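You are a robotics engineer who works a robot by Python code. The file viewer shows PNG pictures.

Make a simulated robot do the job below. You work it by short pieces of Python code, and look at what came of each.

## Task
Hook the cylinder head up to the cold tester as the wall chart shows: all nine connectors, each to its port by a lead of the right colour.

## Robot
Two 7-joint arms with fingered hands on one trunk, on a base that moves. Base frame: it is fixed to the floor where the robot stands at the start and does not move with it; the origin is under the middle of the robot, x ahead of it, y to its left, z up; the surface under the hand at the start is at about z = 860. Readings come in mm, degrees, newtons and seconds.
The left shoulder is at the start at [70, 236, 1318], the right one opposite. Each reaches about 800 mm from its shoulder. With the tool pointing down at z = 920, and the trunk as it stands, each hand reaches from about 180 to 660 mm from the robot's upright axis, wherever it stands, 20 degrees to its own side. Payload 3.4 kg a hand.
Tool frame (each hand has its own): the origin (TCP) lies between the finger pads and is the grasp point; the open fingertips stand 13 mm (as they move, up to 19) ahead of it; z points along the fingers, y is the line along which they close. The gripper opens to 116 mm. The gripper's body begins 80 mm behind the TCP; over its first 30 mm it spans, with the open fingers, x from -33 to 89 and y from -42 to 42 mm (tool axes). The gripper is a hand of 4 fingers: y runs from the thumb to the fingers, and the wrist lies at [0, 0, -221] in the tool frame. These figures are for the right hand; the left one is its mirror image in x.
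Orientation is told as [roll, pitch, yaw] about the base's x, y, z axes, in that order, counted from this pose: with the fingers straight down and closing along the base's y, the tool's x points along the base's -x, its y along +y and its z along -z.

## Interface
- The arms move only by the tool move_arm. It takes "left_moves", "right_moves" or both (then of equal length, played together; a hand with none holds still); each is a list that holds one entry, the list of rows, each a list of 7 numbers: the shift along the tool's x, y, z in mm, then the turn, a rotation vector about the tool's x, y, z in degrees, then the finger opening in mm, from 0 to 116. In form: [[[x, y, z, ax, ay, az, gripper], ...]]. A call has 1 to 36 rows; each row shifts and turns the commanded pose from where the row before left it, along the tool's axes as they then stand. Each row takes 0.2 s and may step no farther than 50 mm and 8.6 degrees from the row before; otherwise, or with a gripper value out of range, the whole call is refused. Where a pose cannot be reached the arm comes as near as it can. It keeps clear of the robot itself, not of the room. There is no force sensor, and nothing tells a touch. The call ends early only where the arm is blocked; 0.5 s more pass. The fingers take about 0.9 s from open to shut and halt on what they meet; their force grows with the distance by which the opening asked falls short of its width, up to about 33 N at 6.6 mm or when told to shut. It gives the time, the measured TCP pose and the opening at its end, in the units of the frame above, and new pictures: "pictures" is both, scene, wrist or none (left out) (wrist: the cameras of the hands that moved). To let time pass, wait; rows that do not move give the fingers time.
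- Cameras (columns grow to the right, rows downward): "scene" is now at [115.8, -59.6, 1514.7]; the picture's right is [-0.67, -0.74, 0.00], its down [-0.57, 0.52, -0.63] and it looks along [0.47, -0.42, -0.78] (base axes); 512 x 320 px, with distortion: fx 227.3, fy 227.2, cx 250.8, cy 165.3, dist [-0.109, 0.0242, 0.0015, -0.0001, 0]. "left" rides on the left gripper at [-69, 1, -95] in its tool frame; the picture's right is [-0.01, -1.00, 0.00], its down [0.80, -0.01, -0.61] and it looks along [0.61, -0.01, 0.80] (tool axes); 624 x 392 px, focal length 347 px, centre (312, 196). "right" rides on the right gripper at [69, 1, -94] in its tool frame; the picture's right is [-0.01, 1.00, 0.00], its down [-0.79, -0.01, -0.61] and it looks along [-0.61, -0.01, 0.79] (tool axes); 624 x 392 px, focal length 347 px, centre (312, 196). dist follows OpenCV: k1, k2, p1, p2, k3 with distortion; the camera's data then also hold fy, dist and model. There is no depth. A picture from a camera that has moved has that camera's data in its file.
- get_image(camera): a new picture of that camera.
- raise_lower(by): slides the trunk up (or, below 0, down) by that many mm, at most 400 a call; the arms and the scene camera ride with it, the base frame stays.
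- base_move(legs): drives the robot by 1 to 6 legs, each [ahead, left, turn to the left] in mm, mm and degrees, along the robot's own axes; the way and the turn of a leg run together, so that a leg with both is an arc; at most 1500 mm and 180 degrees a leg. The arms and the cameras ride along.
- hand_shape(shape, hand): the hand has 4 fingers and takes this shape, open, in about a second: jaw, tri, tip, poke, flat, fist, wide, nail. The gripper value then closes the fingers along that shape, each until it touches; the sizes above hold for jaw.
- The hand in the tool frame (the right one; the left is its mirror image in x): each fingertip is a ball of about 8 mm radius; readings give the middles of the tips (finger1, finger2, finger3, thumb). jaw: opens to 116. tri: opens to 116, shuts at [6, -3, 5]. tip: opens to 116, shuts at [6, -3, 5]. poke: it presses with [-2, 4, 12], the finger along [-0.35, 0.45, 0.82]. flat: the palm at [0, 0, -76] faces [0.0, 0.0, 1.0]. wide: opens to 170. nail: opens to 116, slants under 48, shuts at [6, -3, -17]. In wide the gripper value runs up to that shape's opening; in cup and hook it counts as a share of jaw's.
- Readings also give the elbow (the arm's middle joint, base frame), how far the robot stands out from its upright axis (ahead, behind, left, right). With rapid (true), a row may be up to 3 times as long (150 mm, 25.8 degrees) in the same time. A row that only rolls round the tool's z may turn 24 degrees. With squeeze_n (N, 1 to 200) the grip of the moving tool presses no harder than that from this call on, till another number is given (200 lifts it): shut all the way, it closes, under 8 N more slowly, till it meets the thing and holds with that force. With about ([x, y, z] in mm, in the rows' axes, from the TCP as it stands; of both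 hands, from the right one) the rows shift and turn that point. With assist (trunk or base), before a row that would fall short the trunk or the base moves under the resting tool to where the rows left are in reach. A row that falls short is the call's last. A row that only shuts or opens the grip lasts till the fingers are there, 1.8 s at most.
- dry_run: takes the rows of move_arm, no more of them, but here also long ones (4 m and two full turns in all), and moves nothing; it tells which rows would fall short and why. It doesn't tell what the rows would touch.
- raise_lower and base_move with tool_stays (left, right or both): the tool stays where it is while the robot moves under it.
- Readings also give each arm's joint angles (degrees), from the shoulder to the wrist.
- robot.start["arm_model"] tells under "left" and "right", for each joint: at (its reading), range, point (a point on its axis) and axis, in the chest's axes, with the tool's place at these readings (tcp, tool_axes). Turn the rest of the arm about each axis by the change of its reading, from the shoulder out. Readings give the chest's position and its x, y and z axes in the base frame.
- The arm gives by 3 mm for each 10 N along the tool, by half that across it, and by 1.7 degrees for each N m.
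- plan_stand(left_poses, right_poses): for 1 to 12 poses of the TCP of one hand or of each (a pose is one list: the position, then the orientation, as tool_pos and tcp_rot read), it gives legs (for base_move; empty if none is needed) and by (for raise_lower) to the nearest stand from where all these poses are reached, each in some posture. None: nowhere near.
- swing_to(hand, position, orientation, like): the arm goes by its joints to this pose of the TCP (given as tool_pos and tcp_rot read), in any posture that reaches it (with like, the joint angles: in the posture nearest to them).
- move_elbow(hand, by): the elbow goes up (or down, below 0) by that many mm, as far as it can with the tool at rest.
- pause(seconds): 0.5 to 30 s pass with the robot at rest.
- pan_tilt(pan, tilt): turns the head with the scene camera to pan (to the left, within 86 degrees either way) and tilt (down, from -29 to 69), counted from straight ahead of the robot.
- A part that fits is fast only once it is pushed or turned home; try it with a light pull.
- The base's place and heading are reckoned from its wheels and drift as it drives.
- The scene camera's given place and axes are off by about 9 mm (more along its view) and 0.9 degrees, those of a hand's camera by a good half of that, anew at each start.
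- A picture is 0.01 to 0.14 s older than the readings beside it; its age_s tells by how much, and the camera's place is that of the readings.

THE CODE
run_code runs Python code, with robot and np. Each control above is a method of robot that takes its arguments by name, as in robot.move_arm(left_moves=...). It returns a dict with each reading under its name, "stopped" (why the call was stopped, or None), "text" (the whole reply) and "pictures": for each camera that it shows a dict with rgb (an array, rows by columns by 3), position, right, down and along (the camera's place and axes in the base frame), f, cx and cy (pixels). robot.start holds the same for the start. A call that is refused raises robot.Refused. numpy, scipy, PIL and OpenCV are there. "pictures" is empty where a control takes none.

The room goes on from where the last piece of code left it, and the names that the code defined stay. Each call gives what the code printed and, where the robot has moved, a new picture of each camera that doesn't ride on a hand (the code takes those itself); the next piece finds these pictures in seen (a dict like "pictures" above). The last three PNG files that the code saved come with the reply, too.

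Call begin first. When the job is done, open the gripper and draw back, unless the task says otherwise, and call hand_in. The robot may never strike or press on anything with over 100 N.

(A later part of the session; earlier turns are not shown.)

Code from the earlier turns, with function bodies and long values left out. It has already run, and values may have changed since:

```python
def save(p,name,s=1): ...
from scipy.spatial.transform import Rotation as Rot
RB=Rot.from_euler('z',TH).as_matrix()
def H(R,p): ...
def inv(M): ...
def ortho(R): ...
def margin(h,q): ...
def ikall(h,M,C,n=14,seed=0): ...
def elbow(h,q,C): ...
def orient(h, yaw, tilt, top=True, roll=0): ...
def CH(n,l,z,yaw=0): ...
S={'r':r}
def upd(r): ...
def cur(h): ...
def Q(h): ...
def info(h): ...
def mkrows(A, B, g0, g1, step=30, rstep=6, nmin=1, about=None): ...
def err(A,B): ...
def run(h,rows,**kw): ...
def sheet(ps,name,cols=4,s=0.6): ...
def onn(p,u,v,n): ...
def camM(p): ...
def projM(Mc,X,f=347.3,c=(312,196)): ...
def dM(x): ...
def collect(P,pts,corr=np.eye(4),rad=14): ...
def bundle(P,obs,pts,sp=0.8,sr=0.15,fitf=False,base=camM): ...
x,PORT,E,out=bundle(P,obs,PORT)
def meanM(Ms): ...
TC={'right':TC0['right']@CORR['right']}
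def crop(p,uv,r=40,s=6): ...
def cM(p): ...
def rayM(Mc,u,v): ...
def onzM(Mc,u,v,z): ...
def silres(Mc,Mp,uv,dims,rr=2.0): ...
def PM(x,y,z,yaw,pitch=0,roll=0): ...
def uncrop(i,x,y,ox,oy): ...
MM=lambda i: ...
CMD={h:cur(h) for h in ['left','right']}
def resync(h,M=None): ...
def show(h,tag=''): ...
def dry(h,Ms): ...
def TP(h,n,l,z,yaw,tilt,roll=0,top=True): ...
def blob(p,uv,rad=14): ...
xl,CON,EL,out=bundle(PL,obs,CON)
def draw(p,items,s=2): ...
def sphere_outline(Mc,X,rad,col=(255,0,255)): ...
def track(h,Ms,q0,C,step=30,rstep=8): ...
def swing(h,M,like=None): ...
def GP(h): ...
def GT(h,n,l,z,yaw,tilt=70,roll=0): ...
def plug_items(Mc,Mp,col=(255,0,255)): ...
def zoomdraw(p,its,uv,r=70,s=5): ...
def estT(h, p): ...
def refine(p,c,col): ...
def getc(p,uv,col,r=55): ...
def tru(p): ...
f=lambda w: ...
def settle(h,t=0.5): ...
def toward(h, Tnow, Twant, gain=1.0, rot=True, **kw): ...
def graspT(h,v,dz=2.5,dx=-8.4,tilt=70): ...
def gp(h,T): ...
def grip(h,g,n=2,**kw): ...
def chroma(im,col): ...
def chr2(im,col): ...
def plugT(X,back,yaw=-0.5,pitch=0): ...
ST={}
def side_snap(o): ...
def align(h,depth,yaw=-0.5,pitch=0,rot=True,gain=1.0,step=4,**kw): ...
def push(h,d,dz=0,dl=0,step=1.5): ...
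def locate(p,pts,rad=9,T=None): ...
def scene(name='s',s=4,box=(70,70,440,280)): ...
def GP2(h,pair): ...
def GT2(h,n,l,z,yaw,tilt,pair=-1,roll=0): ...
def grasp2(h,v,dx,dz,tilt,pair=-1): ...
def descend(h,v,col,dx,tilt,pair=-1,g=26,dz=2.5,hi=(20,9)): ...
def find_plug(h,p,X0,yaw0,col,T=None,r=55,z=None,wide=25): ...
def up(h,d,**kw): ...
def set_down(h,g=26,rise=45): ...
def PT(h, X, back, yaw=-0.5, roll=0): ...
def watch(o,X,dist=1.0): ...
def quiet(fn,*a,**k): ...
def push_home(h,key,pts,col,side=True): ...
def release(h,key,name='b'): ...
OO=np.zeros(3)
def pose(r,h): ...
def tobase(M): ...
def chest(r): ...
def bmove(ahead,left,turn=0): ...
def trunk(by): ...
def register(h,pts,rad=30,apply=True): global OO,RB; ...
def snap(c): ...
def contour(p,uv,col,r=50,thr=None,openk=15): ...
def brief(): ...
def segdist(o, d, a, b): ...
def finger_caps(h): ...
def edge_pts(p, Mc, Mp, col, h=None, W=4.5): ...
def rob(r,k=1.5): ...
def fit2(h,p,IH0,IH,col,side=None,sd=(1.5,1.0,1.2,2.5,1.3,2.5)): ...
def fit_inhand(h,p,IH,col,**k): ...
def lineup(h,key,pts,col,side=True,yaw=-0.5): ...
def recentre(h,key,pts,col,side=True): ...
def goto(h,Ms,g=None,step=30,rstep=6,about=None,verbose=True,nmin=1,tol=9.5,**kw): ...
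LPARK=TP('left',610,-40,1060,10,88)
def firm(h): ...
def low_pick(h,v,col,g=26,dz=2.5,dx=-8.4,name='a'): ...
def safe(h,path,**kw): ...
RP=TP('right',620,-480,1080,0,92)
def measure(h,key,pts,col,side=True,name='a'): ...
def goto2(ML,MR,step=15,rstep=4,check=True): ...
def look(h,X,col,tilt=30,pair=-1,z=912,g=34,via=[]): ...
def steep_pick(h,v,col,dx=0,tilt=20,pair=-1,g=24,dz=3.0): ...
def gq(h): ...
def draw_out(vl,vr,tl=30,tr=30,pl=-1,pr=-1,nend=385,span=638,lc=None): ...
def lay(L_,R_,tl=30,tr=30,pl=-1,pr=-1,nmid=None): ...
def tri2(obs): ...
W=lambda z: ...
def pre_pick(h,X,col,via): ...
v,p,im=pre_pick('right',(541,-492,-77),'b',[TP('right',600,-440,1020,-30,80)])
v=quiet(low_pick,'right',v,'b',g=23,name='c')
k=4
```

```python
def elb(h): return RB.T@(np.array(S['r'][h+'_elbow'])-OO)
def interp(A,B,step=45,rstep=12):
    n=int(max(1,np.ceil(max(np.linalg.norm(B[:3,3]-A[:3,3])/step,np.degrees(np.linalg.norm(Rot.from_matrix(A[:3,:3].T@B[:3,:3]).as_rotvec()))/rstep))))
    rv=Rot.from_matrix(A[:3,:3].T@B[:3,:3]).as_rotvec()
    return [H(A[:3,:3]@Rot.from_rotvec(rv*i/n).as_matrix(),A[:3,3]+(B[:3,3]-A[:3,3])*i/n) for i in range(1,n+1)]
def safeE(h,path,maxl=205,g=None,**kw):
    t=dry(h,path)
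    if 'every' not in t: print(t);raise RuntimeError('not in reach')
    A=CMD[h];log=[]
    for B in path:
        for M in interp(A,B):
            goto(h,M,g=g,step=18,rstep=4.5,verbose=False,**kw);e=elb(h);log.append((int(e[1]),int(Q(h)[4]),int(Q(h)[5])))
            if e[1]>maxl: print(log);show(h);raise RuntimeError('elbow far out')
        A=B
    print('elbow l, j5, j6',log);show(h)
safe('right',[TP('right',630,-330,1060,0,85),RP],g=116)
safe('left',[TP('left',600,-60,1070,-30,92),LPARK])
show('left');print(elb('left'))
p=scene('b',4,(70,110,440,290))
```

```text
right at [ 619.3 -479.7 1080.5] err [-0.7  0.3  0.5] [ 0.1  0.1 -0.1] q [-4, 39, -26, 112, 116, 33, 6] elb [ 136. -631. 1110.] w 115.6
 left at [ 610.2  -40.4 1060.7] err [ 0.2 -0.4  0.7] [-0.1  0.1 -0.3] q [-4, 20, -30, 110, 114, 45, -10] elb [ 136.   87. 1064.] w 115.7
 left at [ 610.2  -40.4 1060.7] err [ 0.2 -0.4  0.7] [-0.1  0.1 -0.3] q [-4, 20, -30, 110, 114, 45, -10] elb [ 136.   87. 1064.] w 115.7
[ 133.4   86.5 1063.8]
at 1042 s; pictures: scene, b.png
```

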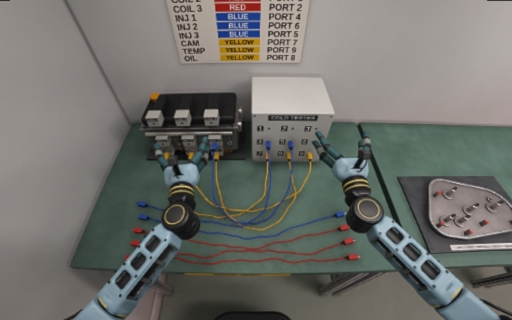

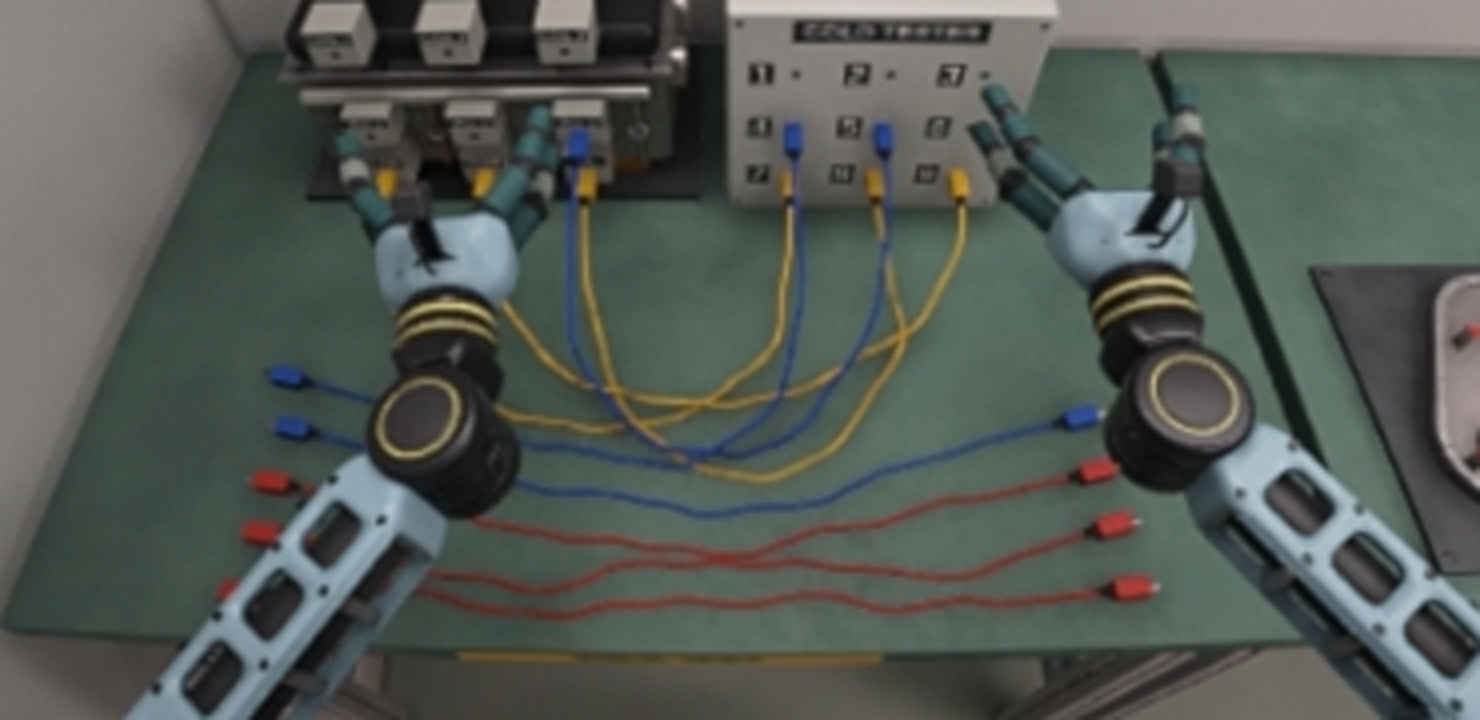

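```python
v,p,im=pre_pick('left',(538,133,78),'b',[TP('left',590,20,1040,35,85)])
v=quiet(low_pick,'left',v,'b',g=23,name='c');brief();print(S['log'][-320:])
safe('left',[GT('left',535,118,950,76)],step=15)
k='I1'
path=[GT('left',560,70,990,40),GT('left',610,CON[k][1],990,0),PT('left',CON[k],45,-0.3),PT('left',CON[k],-12,-0.3)]
print(dry('left',path))
print(dry('right',[TP('right',595,-340,1060,35,95),watch('right',CON[k])]))
```

```text
left at [535.6 125.5 932.9] err [-1.1 -1.   1.3] [ 0.3 -0.  -0. ] q [9, -6, -8, 75, 105, 86, 4] elb [ 200.  -29. 1064.] w 32.5
plug [536.66, 133.24, 867.0, 78.33] swell -0.0 med res 0.05 n 143 outl 6
left over [-1.7  1.4 -3. ]
left over [-1.6  1.1 -2.3]
 left at [535.6 124.5 891.5] err [ 2.9 -3.6  5.2] [-0.2  0.5  0.2] q [12, -5, -8, 64, 106, 84, 12] elb [ 213.  -24. 1067.] w 22.5
IH0 [20.3  1.5 15.2] [-0.351, -0.003, 0.937]
2] [-0.351, -0.003, 0.937]
grip 17 16.5 [[-18.5, 15.9, 4.9], [18.9, 15.1, 3.9], [18.6, -18.7, 4.5], [-19.7, -16.0, 4.3]]
grip 7 11.6 [[-19.0, 2.0, -0.4], [18.5, 9.7, 2.6], [19.3, -12.2, 4.0], [-18.8, -7.4, 1.0]]
inhand d [0.08, -1.33, 0.69, -0.08, -0.08, 1.63, -0.14, -0.12] main 44 0.06 side 0 9.0 tip [11.2  1.  37.5]

 left at [534.9 118.5 970. ] err [-0.6 -1.3  0.4] [ 0.1 -0.2  0.1] q [6, -5, -10, 86, 106, 88, -4] elb [ 188.  -27. 1059.] w 11.6
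every row is in reach
right hand would fall short: row 9 (row 9: the arm would meet the other arm; short by 45.0 mm and 3.0 degrees; the last pose is in reach with the trunk moved by -100.0 mm; with assist the robot looks for a place from which the rows are in reach)
at 1064 s; pictures: scene, c.png
```

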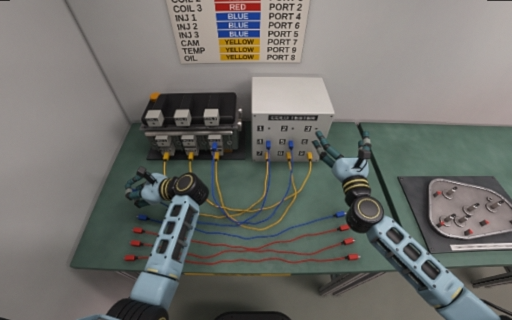

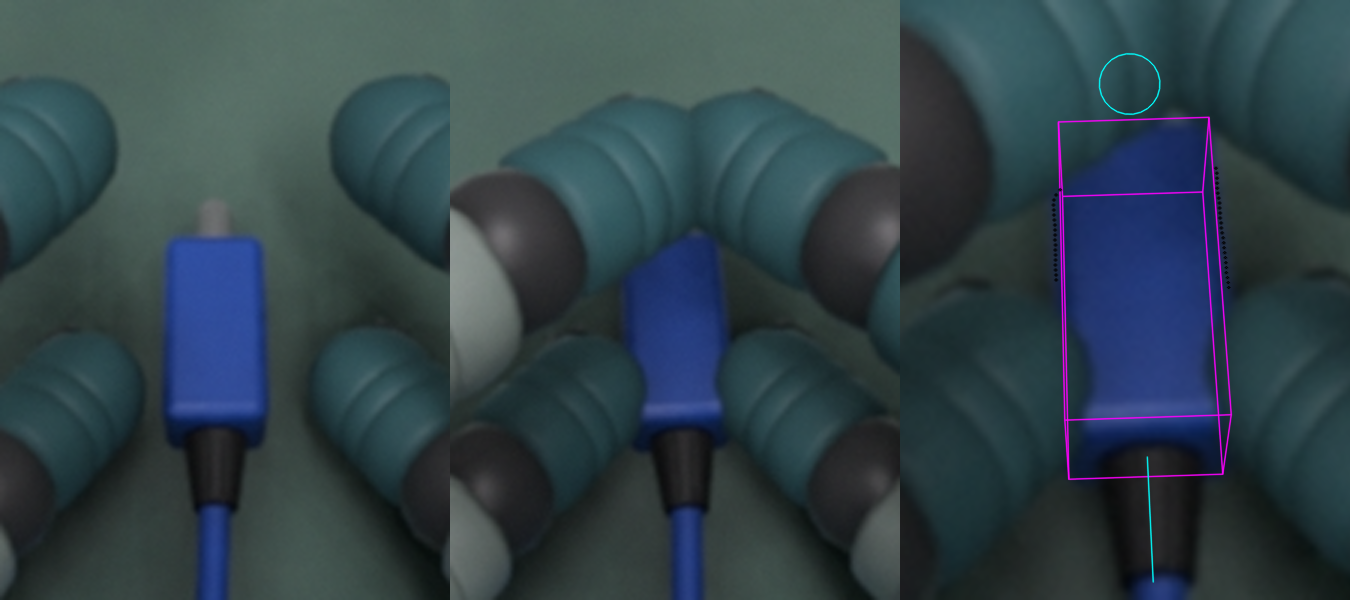

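```python
h='left'
safeE(h,[GT(h,582,150,940,52)])
p=settle(h);W=p['T']@ST['IH'];print('plug',W[:3,3],np.degrees(np.arcsin(W[2,0])))
up(h,867+12-W[2,3],step=10)
p=settle(h);W=p['T']@ST['IH'];print('plug',W[:3,3])
up(h,867.6-W[2,3],step=3)
p1=settle(h);quiet(grip,h,28);up(h,35,step=10)
p=settle(h);v,im=find_plug(h,p,W[:2,3],52,'b')
sheet([p1,p],'a',2,1.25);scene('b',4,(70,110,440,290));
```

```text
elbow l, j5, j6 [(1, 111, 76), (34, 119, 63)]
 left at [583.4 149.6 959.3] err [ 0.3 -1.8 -0.3] [ 0.1 -0.1  0.3] q [-1, 6, -8, 93, 119, 64, -12] elb [ 155.   34. 1057.] w 11.6
plug [587.5 156.3 935.9] 0.7902442382119058
 left at [582.2 152.7 901.9] err [-0.9  1.3 -0.8] [ 0.3 -0.2  0.2] q [1, 7, -10, 80, 114, 60, 0] elb [ 165.   31. 1057.] w 11.6
plug [587.6 157.8 877.7]
 left at [583.6 152.5 891.5] err [ 0.5  1.1 -1. ] [ 0.2 -0.2  0.1] q [2, 7, -10, 77, 113, 59, 2] elb [ 170.   32. 1057.] w 11.6
 left at [583.3 151.8 927.6] err [0.2 0.4 0.1] [ 0.1 -0.  -0. ] q [0, 6, -9, 86, 116, 61, -6] elb [ 157.   32. 1057.] w 27.8
plug [587.59, 157.52, 867.0, 52.84] swell -0.02 med res 0.04 n 146 outl 7
at 1073 s; pictures: scene, a.png, b.png
```

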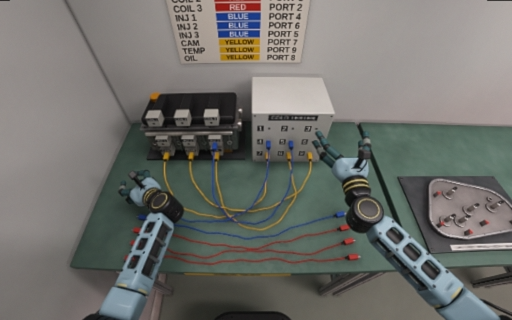

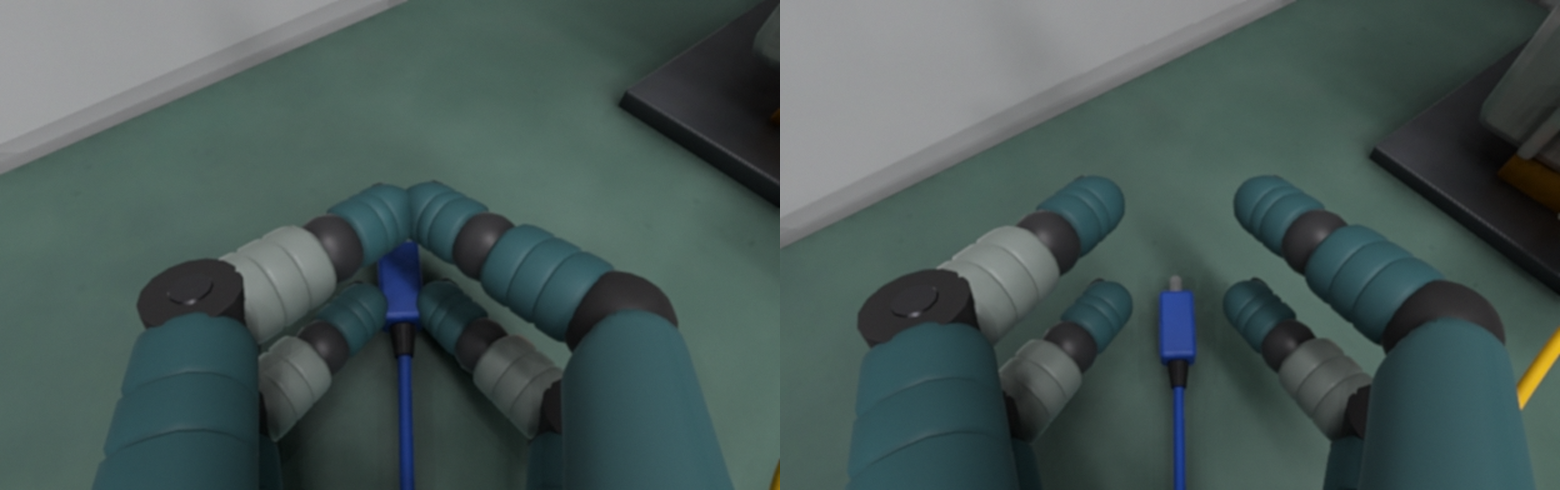

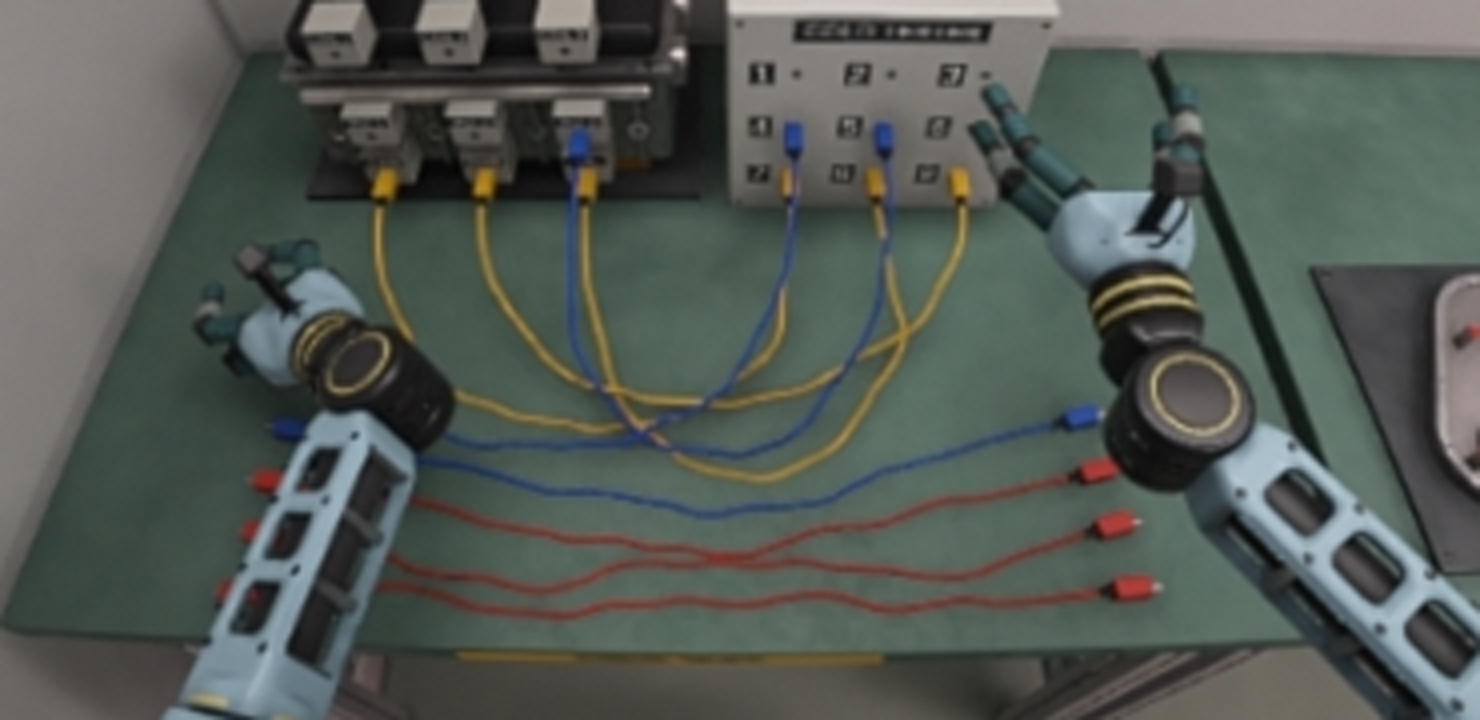

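```python
v=quiet(low_pick,'left',v,'b',g=23,name='c');brief();print(S['log'][-320:])
IH=ST['IH'];rel=IH[:3,:3].T@(np.array([19,0,3.5])-IH[:3,3]);print('pinch point in plug',rel)
k='I1'
safeE('left',[GT('left',582,150,950,52),GT('left',590,100,990,25),GT('left',610,CON[k][1],990,0),PT('left',CON[k],45,-0.3)])
print(dry('left',[PT('left',CON[k],-14,-0.3)]))
print(dry('right',[TP('right',595,-340,1060,35,95),watch('right',CON[k])]))
```

```text
left over [ 0.9  0.2 -1. ]
left over [-0.4 -0.9  0.3]
 left at [584.  152.6 888.4] err [ 0.   0.4 -1.1] [0.2 0.2 0.3] q [3, 6, -10, 75, 113, 60, 3] elb [ 172.   29. 1060.] w 22.9
IH0 [18.6  0.2 12.8] [-0.341, -0.009, 0.94]
4.1, 5.1], [-18.8, -10.4, 5.8]]
grip 4 5.0 [[-18.8, 10.3, 3.4], [18.7, 12.5, 6.5], [19.3, -12.6, 6.2], [-18.6, -9.8, 4.0]]
grip 1 3.2 [[-19.0, 5.3, 3.2], [18.9, 12.1, 4.8], [19.3, -11.4, 4.9], [-19.1, -4.3, 2.5]]
inhand d [-0.63, 0.99, 0.2, -0.74, -0.08, 0.84, -0.18, -0.12] main 44 0.06 side 0 9.0 tip [10.4  1.5 34.7]

pinch point in plug [-8.2 -1.3  2.5]
elbow l, j5, j6 [(28, 117, 62), (34, 120, 64), (50, 126, 59), (68, 133, 54), (91, 141, 50), (120, 149, 44), (149, 158, 37), (189, 164, 30), (185, 158, 27)]
 left at [644.5  72.5 982.5] err [ 0.4 -0.8 -1.3] [-0.   0.1  0.2] q [1, 44, -25, 101, 159, 27, -24] elb [ 161.  186. 1124.] w 3.2
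every row is in reach
every row is in reach
at 1096 s; pictures: scene, c.png
```

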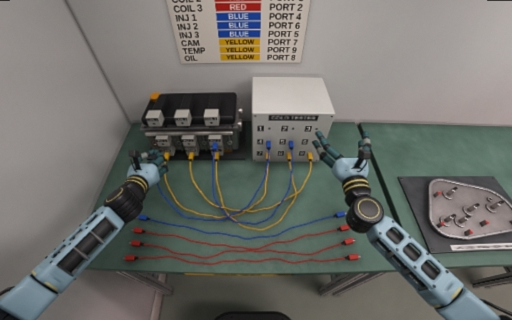

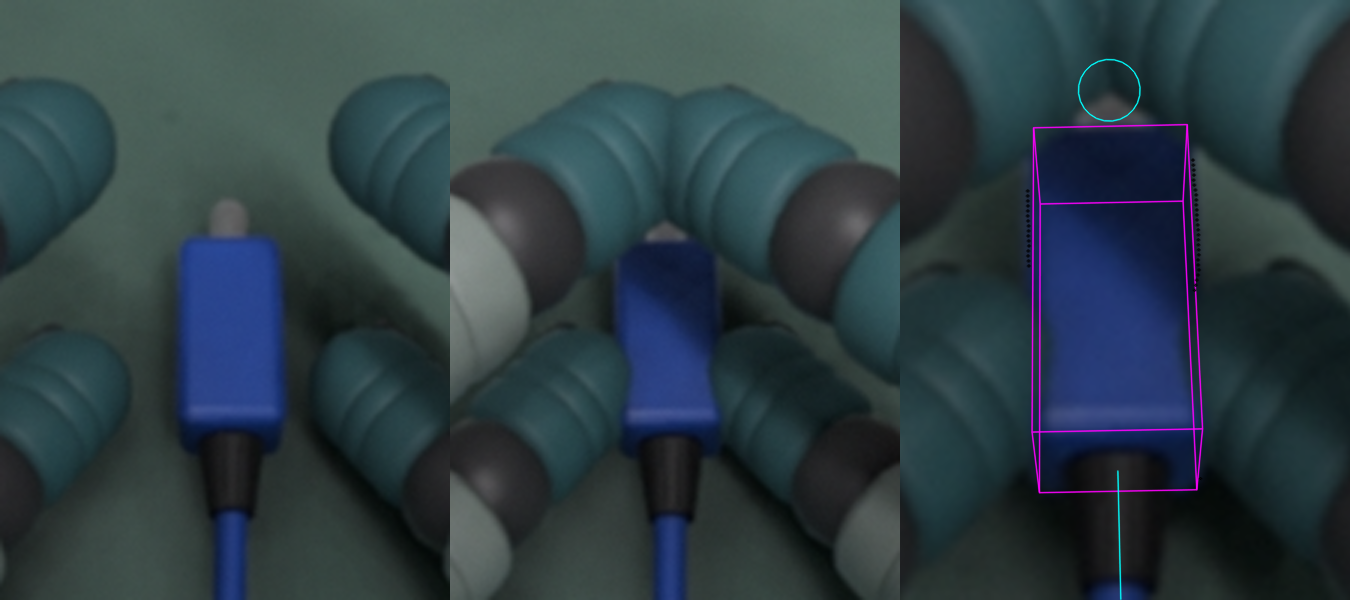

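```python
safe('right',[TP('right',595,-340,1070,35,95),TP('right',595,-120,1050,50,93),watch('right',CON[k])],g=116)
quiet(lineup,'left',k,CON,'b',yaw=-0.3);brief();print(elb('left'))
```

```text
right at [ 605.8  -50.9 1022.9] err [0.8 1.6 1.7] [ 0.1  0.1 -0.1] q [42, 6, -80, 62, 57, 20, 78] elb [ 313. -466. 1128.] w 115.6
>> tip-hole [-45.98, 1.46, -2.24] yaw -0.2 pitch up 1.3 cmd err [-1.3  1.2 -2. ] n (45, 69) 2 w [-0.2  0.9 -0.7  1.3 -1.6  0.8]
>> tip-hole [-12.5, -0.87, 0.62] yaw -1.0 pitch up -0.1 cmd err [-1.2  0.5 -2.3] n (46, 61) 1 w [-0.9  1.   0.1  1.8 -1.4  0.3]
>> tip-hole [-2.71, 0.53, 0.6] yaw -0.1 pitch up -0.3 cmd err [-0.5  1.  -2.1] n (46, 59) 1 w [-1.3  0.9  0.7  1.5 -1.3  0.8]
>> tip-hole [-1.87, 0.26, 0.11] yaw 0.2 pitch up -0.3 cmd err [-1.5  1.2 -0.7] n (44, 59) 1 w [-0.1  0.8 -0.6  0.7 -1.2  1.1]
 left at [688.4  72.2 984.8] err [-0.4  0.2 -0.7] [ 0.   0.2 -0.4] q [15, 44, -35, 92, 164, 28, -24] elb [ 208.  184. 1128.] w 3.2
[ 205.2  184.2 1128.2]
at 1106 s; pictures: scene, a.png
```

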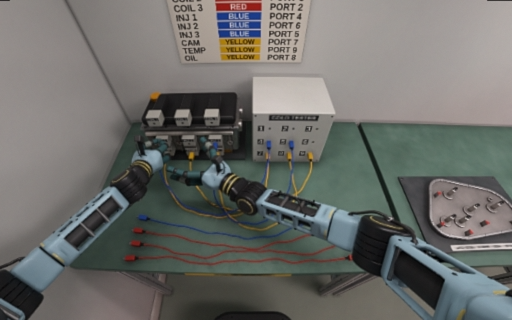

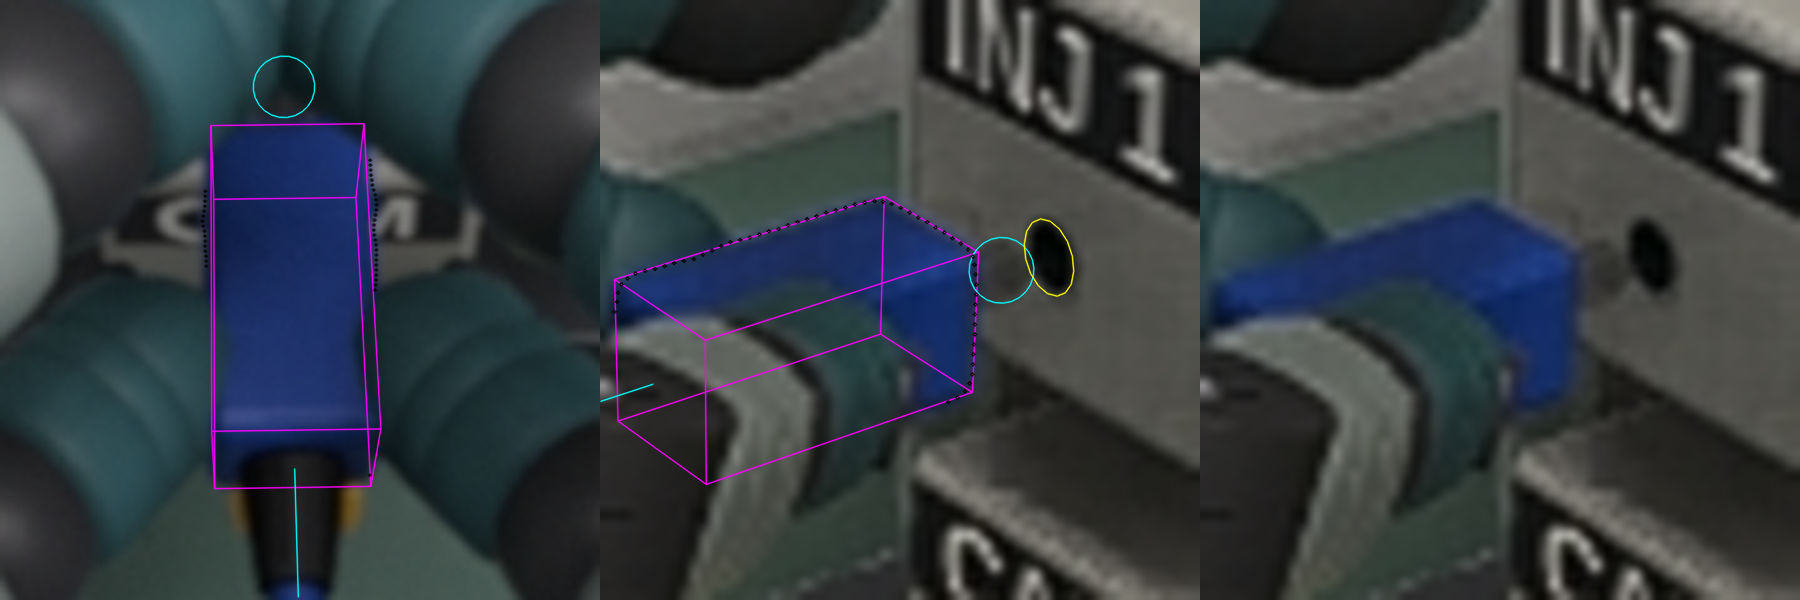

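```python
t=dry('left',[H(np.eye(3),[20,0,0])@CMD['left']]);print(t)
if 'every' in t:
    ok=push_home('left',k,CON,'b');show('left')
    if ok: release('left',k);show('left')
```

```text
every row is in reach
push depth [2.91, -0.16, 0.49] lag 1.1 yaw -0.8 pit -0.4 tip [10.4  1.  34.2]
push depth [4.19, -0.63, 0.84] lag 2.5 yaw -0.6 pit -0.3 tip [ 9.8  1.  33.1]
push depth [9.23, -0.18, 0.09] lag 1.8 yaw -0.2 pit -0.0 tip [ 9.8  1.  34.1]
push depth [9.83, -0.58, 0.92] lag 2.2 yaw -0.2 pit 0.3 tip [ 8.8  1.  32.8]
push depth [9.58, -0.63, 0.25] lag 3.7 yaw 0.1 pit -0.2 tip [ 9.6  1.1 32.6]
pull depth [10.51, -0.11, 1.34] lag -1.4 yaw 0.3 pit 0.4 tip [ 8.4  1.1 34.2]
HOME
 left at [701.5  72.5 985.2] err [-0.2  0.6 -0.3] [-0.   0.   0.1] q [19, 44, -38, 88, 164, 28, -22] elb [ 217.  180. 1139.] w 3.5
 left at [ 665.2   73.7 1013.9] err [-1.5  1.8 -1.6] [-0.   0.   0.1] q [18, 55, -44, 102, 164, 35, -12] elb [ 203.  219. 1170.] w 28.6
at 1120 s; pictures: scene, a.png, b.png
```

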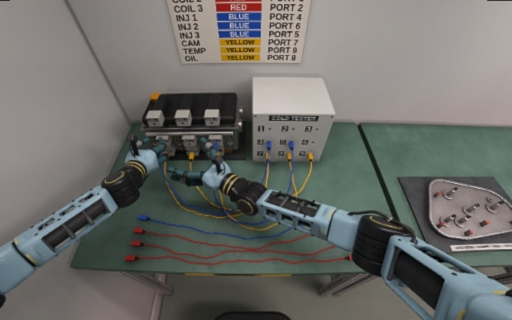

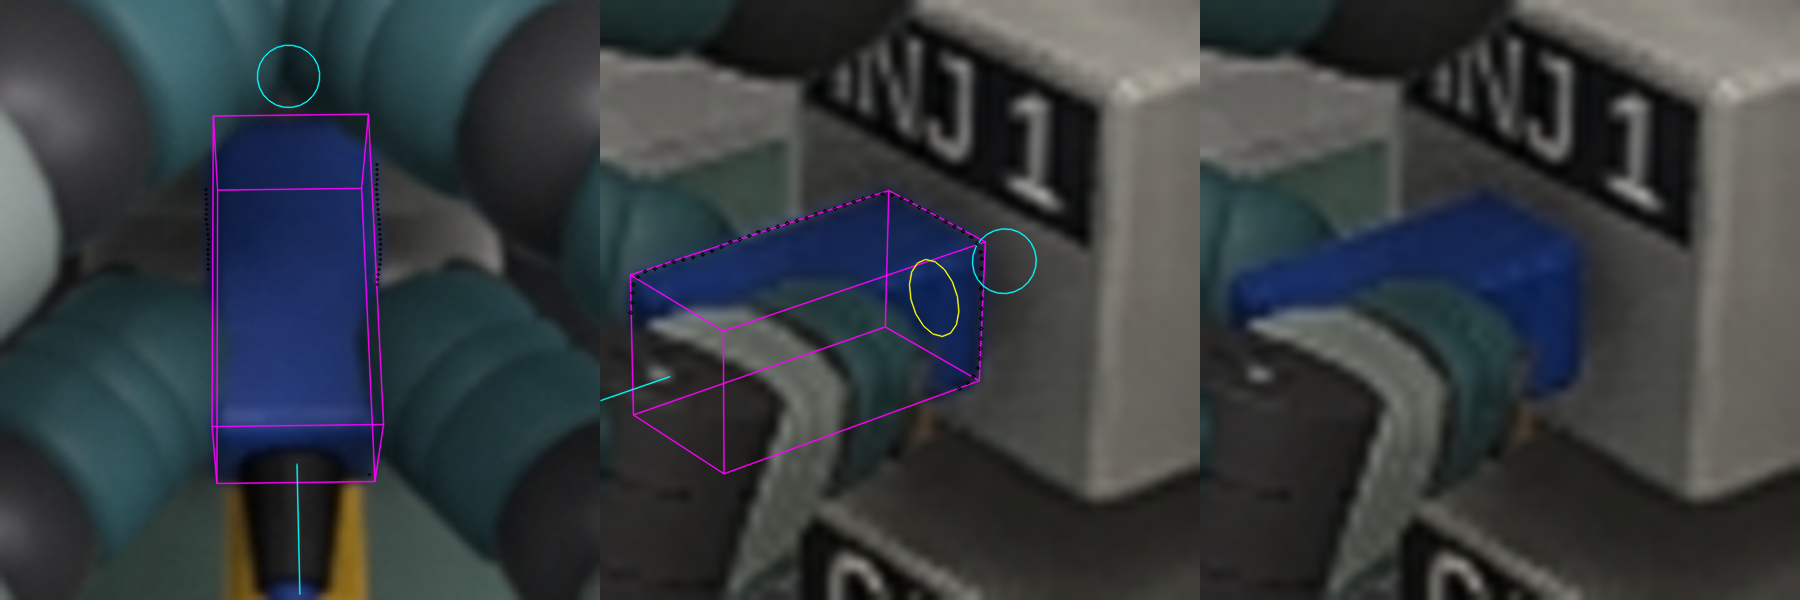

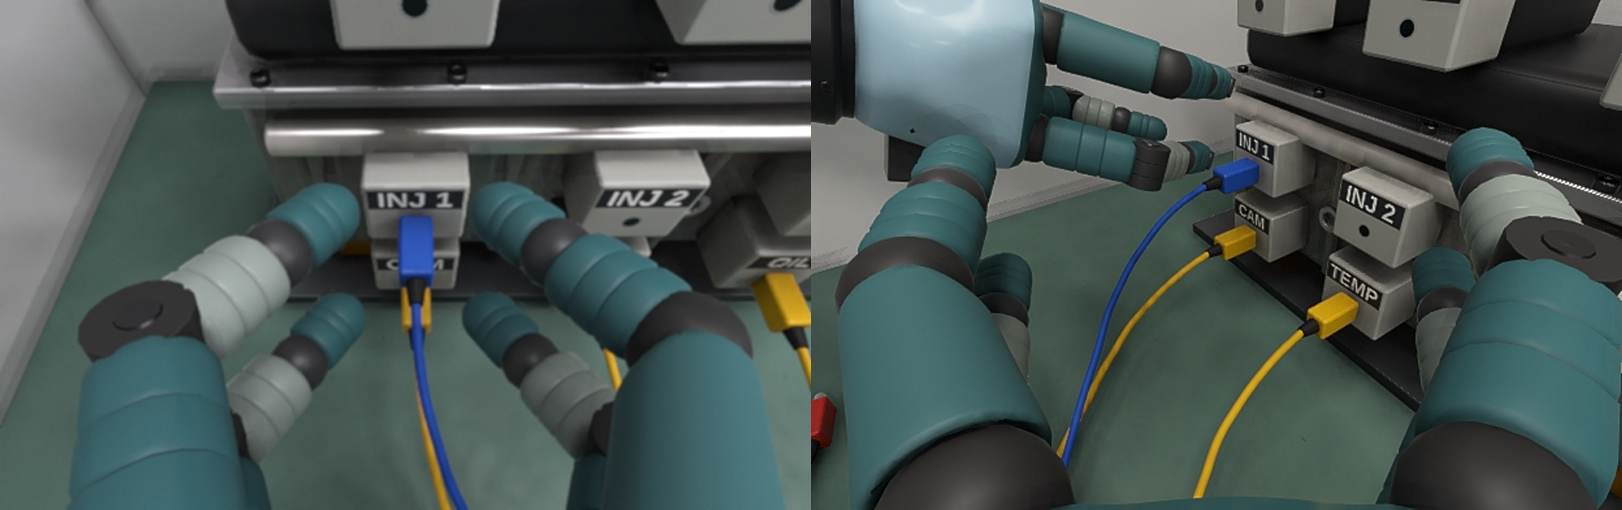

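```python
safe('right',[TP('right',595,-120,1050,50,93),TP('right',595,-340,1070,35,95),TP('right',610,-400,1060,0,85)])
safeE('left',[TP('left',662,70,1020,6,77),TP('left',650,50,1030,10,85),LPARK],maxl=226)
```

```text
right at [ 611.  -399.1 1060.2] err [1.  0.9 0.2] [-0.  -0.1  0.1] q [2, 32, -37, 113, 127, 43, -10] elb [ 158. -598. 1085.] w 115.6
elbow l, j5, j6 [(195, 144, 39), (171, 125, 45), (160, 124, 49), (149, 122, 53), (135, 119, 56)]
 left at [ 609.2  -39.  1057.3] err [-0.8  1.  -2.7] [ 0.4 -0.1 -0. ] q [5, 32, -43, 110, 120, 56, -2] elb [ 176.  136. 1092.] w 28.6
at 1130 s; pictures: scene
```

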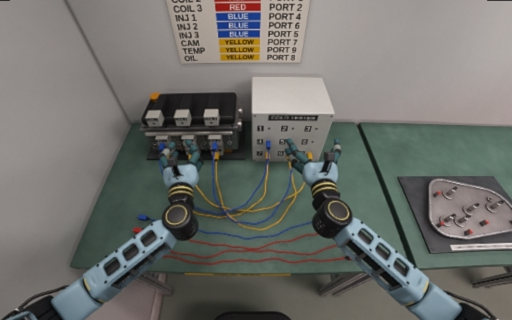

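```python
def stage(h,v,to,col,tilt=30,lift=884):
    v=quiet(steep_pick,h,v,col,0,tilt,-1,23)
    print([l for l in S['log'].split('\n') if 'left over' in l or 'jump' in l],S['r'][h+'_fingertips'])
    safe(h,[GT2(h,v[0],v[1],lift,v[3],tilt),GT2(h,to[0],to[1],lift,to[2],tilt)],step=10,rstep=4,verbose=False)
    p=settle(h);toward(h,p['T'],GT2(h,to[0],to[1],875,to[2],tilt),step=4,verbose=False)
    p=settle(h);toward(h,p['T'],GT2(h,to[0],to[1],870.6,to[2],tilt),step=3,rot=False,verbose=False)
    quiet(grip,h,26);up(h,45,step=12,verbose=False)
    p=settle(h);v,im=find_plug(h,p,to,to[2],col);return v,p
h='left'
v,p,im=look(h,(496,115,79.5),'b',tilt=30,z=912,g=30,via=[TP('left',570,30,1040,40,80),GT2('left',500,110,960,78,45)])
vr1,im=find_plug(h,p,(450,120),83,'r')
v,p2=stage(h,v,(520,118,76),'b')
sheet([p,p2],'a',2,1.25)
```

```text
left at [496.  130.4 923.2] err [-2.6  1.1 -1.8] [0.  0.2 0.1] q [5, -7, 8, 102, 144, 94, -25] elb [ 184.  -26. 1059.] w 30.2
plug [487.56, 116.75, 867.0, 80.36] swell -0.01 med res 0.06 n 144 outl 11
plug [443.5, 117.68, 867.0, 50.72] swell -2.65 med res 0.33 n 67 outl 23
['left over [-0.4  0.4 -0.5]'] [[-19.1, 4.2, 0.9], [19.3, 12.3, 2.9], [18.8, -12.0, 4.9], [-18.3, -6.0, 1.2]]
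plug [519.15, 118.69, 867.0, 75.23] swell -0.01 med res 0.04 n 135 outl 11
at 1154 s; pictures: scene, a.png
```

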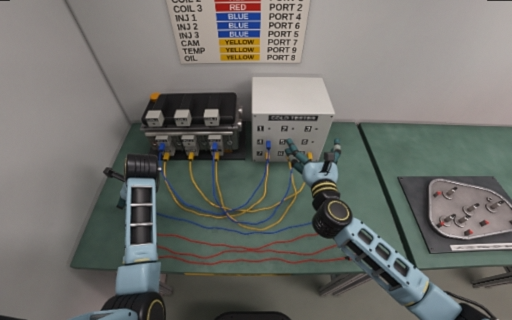

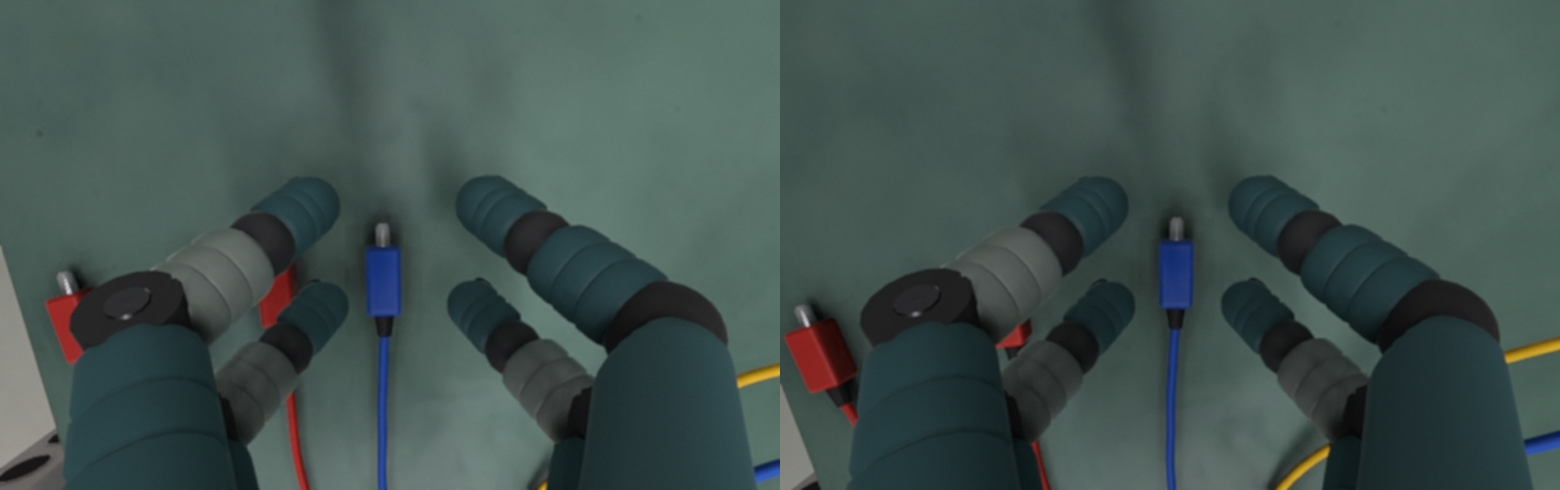

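```python
def low_pick(h,v,col,g=23,dz=2.5,dx=-8.4,name='c'):
    v,p=descend(h,v,col,dx,70,-1,g,dz)
    IH0=inv(p['T'])@PM(*v);IH0[1,3]=0.6*IH0[1,3]+0.4*{'left':1.1,'right':0.2}[h]
    rel=IH0[:3,:3].T@(GP(h)-IH0[:3,3]);print('IH0',IH0[:3,3],'pinch in plug',rel)
    if rel[2]>3.9:
        save(p,name,1.5);up(h,20,step=8,verbose=False);raise RuntimeError('hand stayed high %s'%rel)
    firm(h);p2=settle(h);S['zc_'+h]=gp(h,CMD[h])[2]
    up(h,15,step=5,verbose=False);p3=settle(h)
    IH,im=fit_inhand(h,p3,IH0,col);ST.update(IH0=IH0,IH=IH,skip=None)
    sheet([crop(q,(320,185 if h=='right' else 215),(75,100),3) for q in (p,p2)]+[im[:,75:525]],name,3,1)
    return v
v,p,im=pre_pick('left',(v[0],v[1],v[3]),'b',[])
v=quiet(low_pick,'left',v,'b');brief();print(S['log'][-220:])
k='I2'
safeE('left',[GT('left',517,110,965,75),GT('left',560,50,1010,35),GT('left',610,CON[k][1],1000,0),PT('left',CON[k],45,-0.3)])
safe('right',[TP('right',595,-340,1070,35,95),watch('right',CON[k])],g=116)
quiet(lineup,'left',k,CON,'b',yaw=-0.3);brief();print(elb('left'))
```

```text
left at [516.7 112.6 929.5] err [-0.8  0.3 -2.1] [0.2 0.  0. ] q [4, -2, -14, 82, 109, 89, 4] elb [ 173.   -8. 1055.] w 31.7
plug [519.26, 118.2, 867.0, 75.14] swell -0.01 med res 0.05 n 148 outl 11
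left over [-0.2 -0.1 -0.3]
 left at [517.1 112.7 888.7] err [-0.4  1.7 -2.9] [ 0.3 -0.1 -0.1] q [5, -3, -14, 72, 108, 85, 12] elb [ 185.  -14. 1060.] w 22.8
IH0 [18.8  0.6 13.7] pinch in plug [-8.2 -0.5  2.8]
6], [-19.3, -8.6, 3.6]]
grip 1 1.9 [[-18.9, 5.2, 4.0], [18.4, 11.1, 5.2], [18.8, -11.8, 5.3], [-18.5, -4.4, 2.3]]
inhand d [-0.0, 0.4, 0.27, -0.11, -0.09, 0.05, -0.19, -0.12] main 44 0.03 side 0 9.0 tip [10.4  1.  36.2]

elbow l, j5, j6 [(-11, 108, 89), (-12, 108, 91), (0, 110, 85), (14, 114, 79), (30, 120, 73), (48, 126, 67), (76, 135, 59), (104, 144, 50), (133, 155, 41), (123, 154, 37), (115, 152, 34)]
 left at [642.7 -16.7 981.5] err [ 0.2  0.  -2.4] [ 0.5 -0.1  0.2] q [1, 27, -25, 102, 153, 34, -34] elb [ 162.  115. 1079.] w 1.9
 right at [ 604.  -144.1 1021. ] err [-1.  -0.9  0.2] [-0.2 -0.1  0.1] q [41, 22, -79, 76, 50, 21, 87] elb [ 306. -545. 1131.] w 115.6
>> tip-hole [-45.13, 2.52, -4.26] yaw 0.5 pitch up 1.2 cmd err [-1.   2.1 -3.8] n (43, 72) 1 w [ 0.8 -0.1 -0.9 -0.3 -1.2  0.8]
>> tip-hole [-12.06, 0.42, 1.4] yaw 0.4 pitch up -0.2 cmd err [ 1.   2.3 -2.3] n (43, 62) 0 w [-1.3 -0.2 -0.9 -0.1 -0.8  1.2]
>> tip-hole [-3.18, -0.82, -0.24] yaw -0.9 pitch up -0.1 cmd err [-0.7  1.8 -2.6] n (44, 63) 0 w [ 0.4 -0.1 -0.8  0.6 -1.1  0.9]
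>> tip-hole [-3.22, -0.5, 0.17] yaw -1.1 pitch up -0.1 cmd err [-0.6  1.4 -2.7] n (42, 61) 0 w [-1.  -0.1 -0.5  0.2 -1.   0.6]
 left at [685.1 -16.7 984.5] err [-1.2  1.6 -3. ] [0.2 0.  0.1] q [11, 27, -29, 94, 161, 33, -37] elb [ 203.  119. 1092.] w 1.9
[ 200.2  118.8 1091.6]
at 1191 s; pictures: scene, c.png, a.png
```

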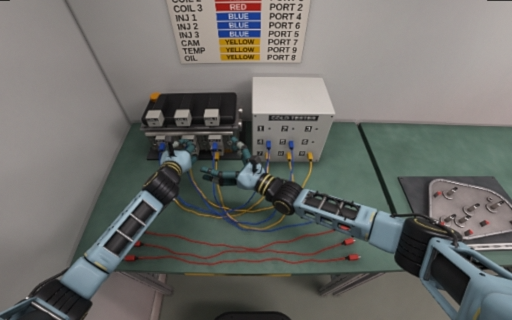

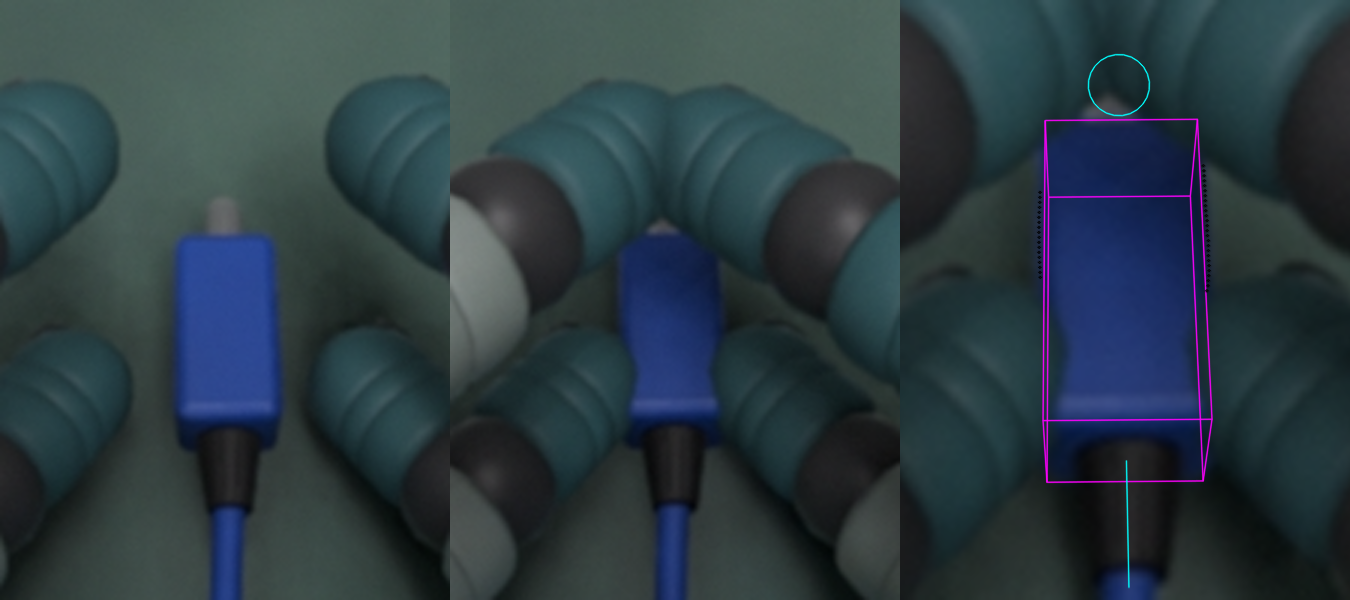

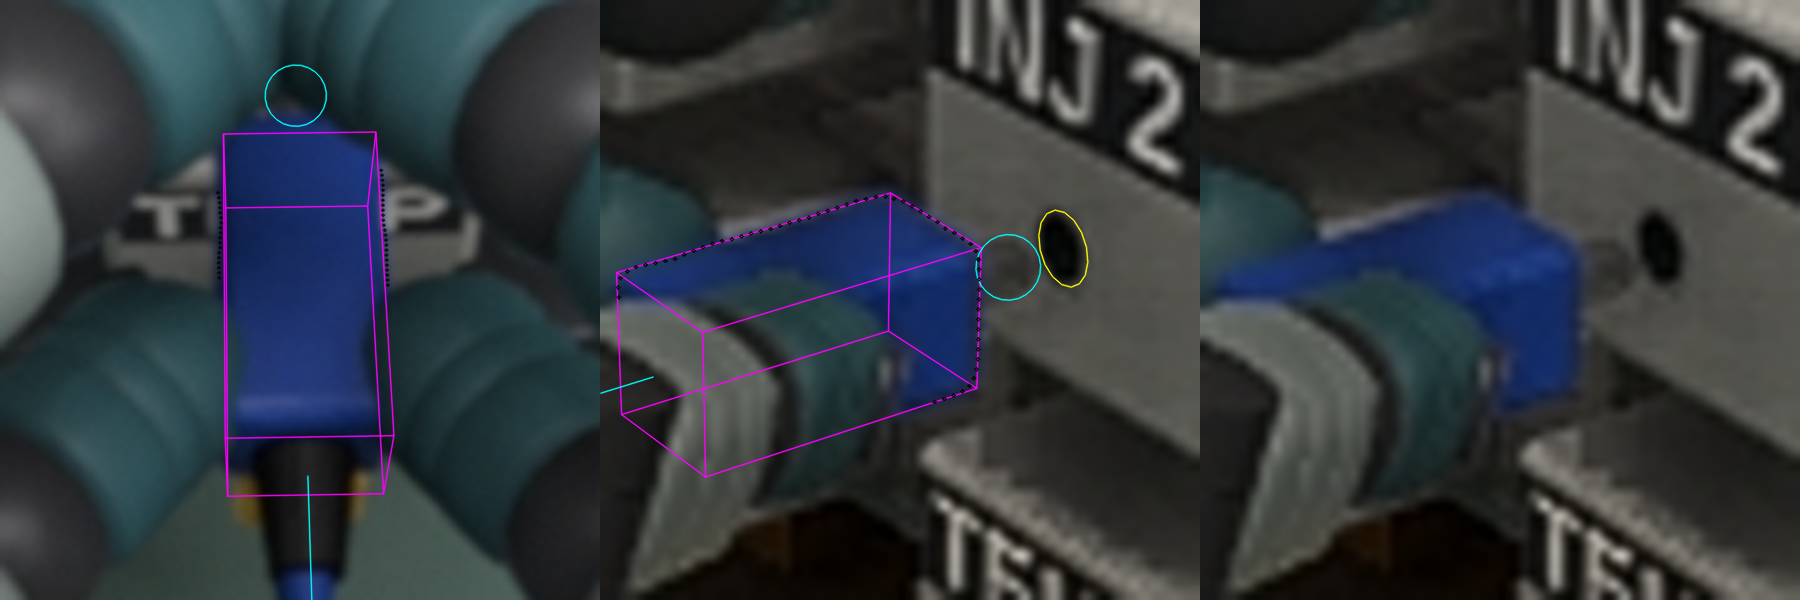

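```python
p=ST['p'];Mc=ST['T']@TC['left'];c0=projM(TC['left'],ST['IH0'][:3,3])[0]
for dl,dz in[(21,22),(0,22),(-21,22),(21,10),(-21,10)]:
    uv=projM(Mc,CON['TEMP']+[0,dl,dz])[0];print(dl,dz,((uv-np.round(c0))*5+300).round(0))
save(p,'b',2)
```

```text
21 22 [ 85. 204.]
0 22 [287. 197.]
-21 22 [488. 190.]
21 10 [ 95. 257.]
-21 10 [476. 243.]
at 1191 s; pictures: b.png
```

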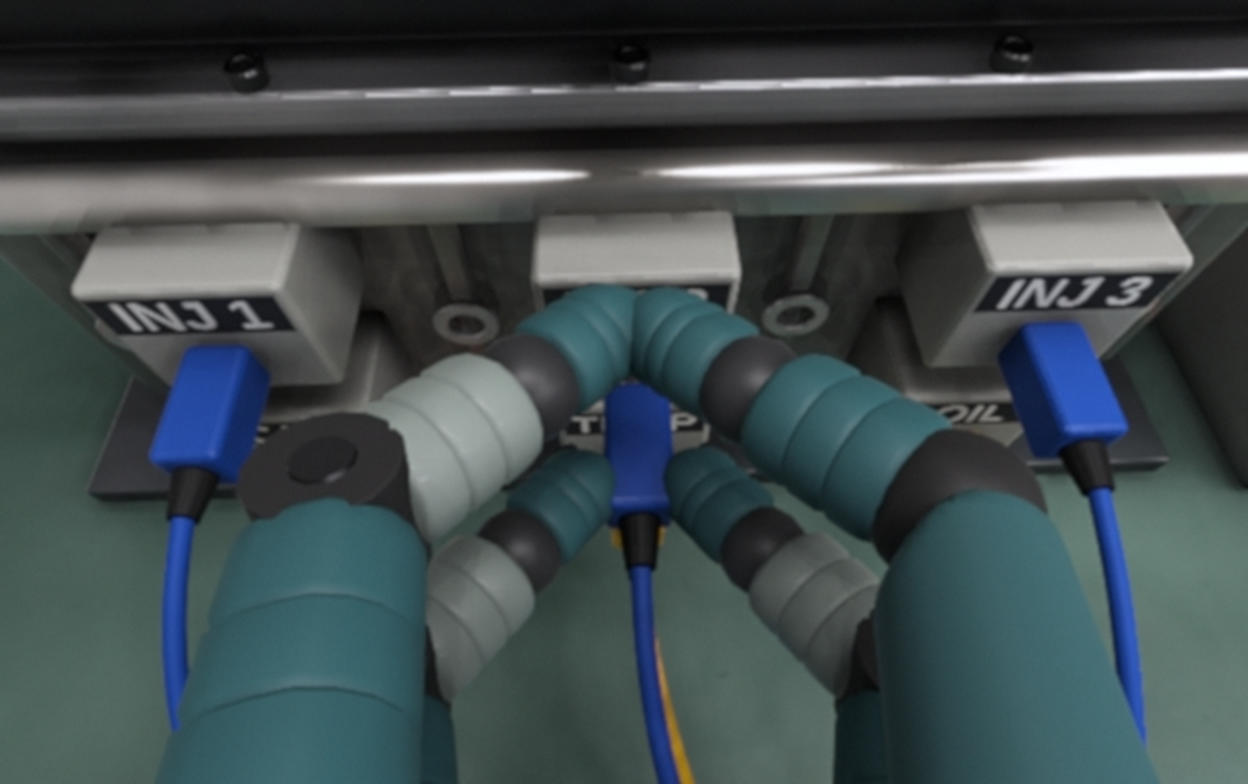

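```python
t=dry('left',[H(np.eye(3),[22,0,0])@CMD['left']]);print(t)
if 'every' in t:
    ok=push_home('left',k,CON,'b');show('left')
    if ok: release('left',k);show('left')
```

```text
every row is in reach
push depth [3.15, -1.09, 0.7] lag 0.8 yaw -1.6 pit -0.7 tip [11.2  0.7 34.5]
push depth [4.36, -0.71, 0.21] lag 4.0 yaw -1.3 pit -0.4 tip [11.2  0.9 35.6]
push depth [8.89, -0.97, 0.18] lag 2.8 yaw -0.8 pit -0.2 tip [10.8  1.1 35.2]
push depth [8.9, -1.56, 0.76] lag 3.0 yaw -0.9 pit -1.2 tip [12.   1.1 33.9]
push depth [9.08, -1.32, 0.41] lag 4.7 yaw -0.3 pit -0.9 tip [11.9  1.4 34. ]
pull depth [9.08, -1.26, 1.28] lag -0.8 yaw -0.5 pit -0.1 tip [10.1  1.2 35. ]
HOME
 left at [698.8 -18.3 985.1] err [-0.8  0.1 -2.4] [0.2 0.1 0.1] q [14, 26, -30, 90, 162, 32, -38] elb [ 215.  113. 1090.] w 2.4
 left at [ 664.9  -17.7 1016.1] err [ 0.3  0.7 -1.4] [0.2 0.1 0.1] q [8, 31, -28, 104, 164, 39, -38] elb [ 191.  134. 1090.] w 27.3
at 1204 s; pictures: scene, a.png, b.png
```

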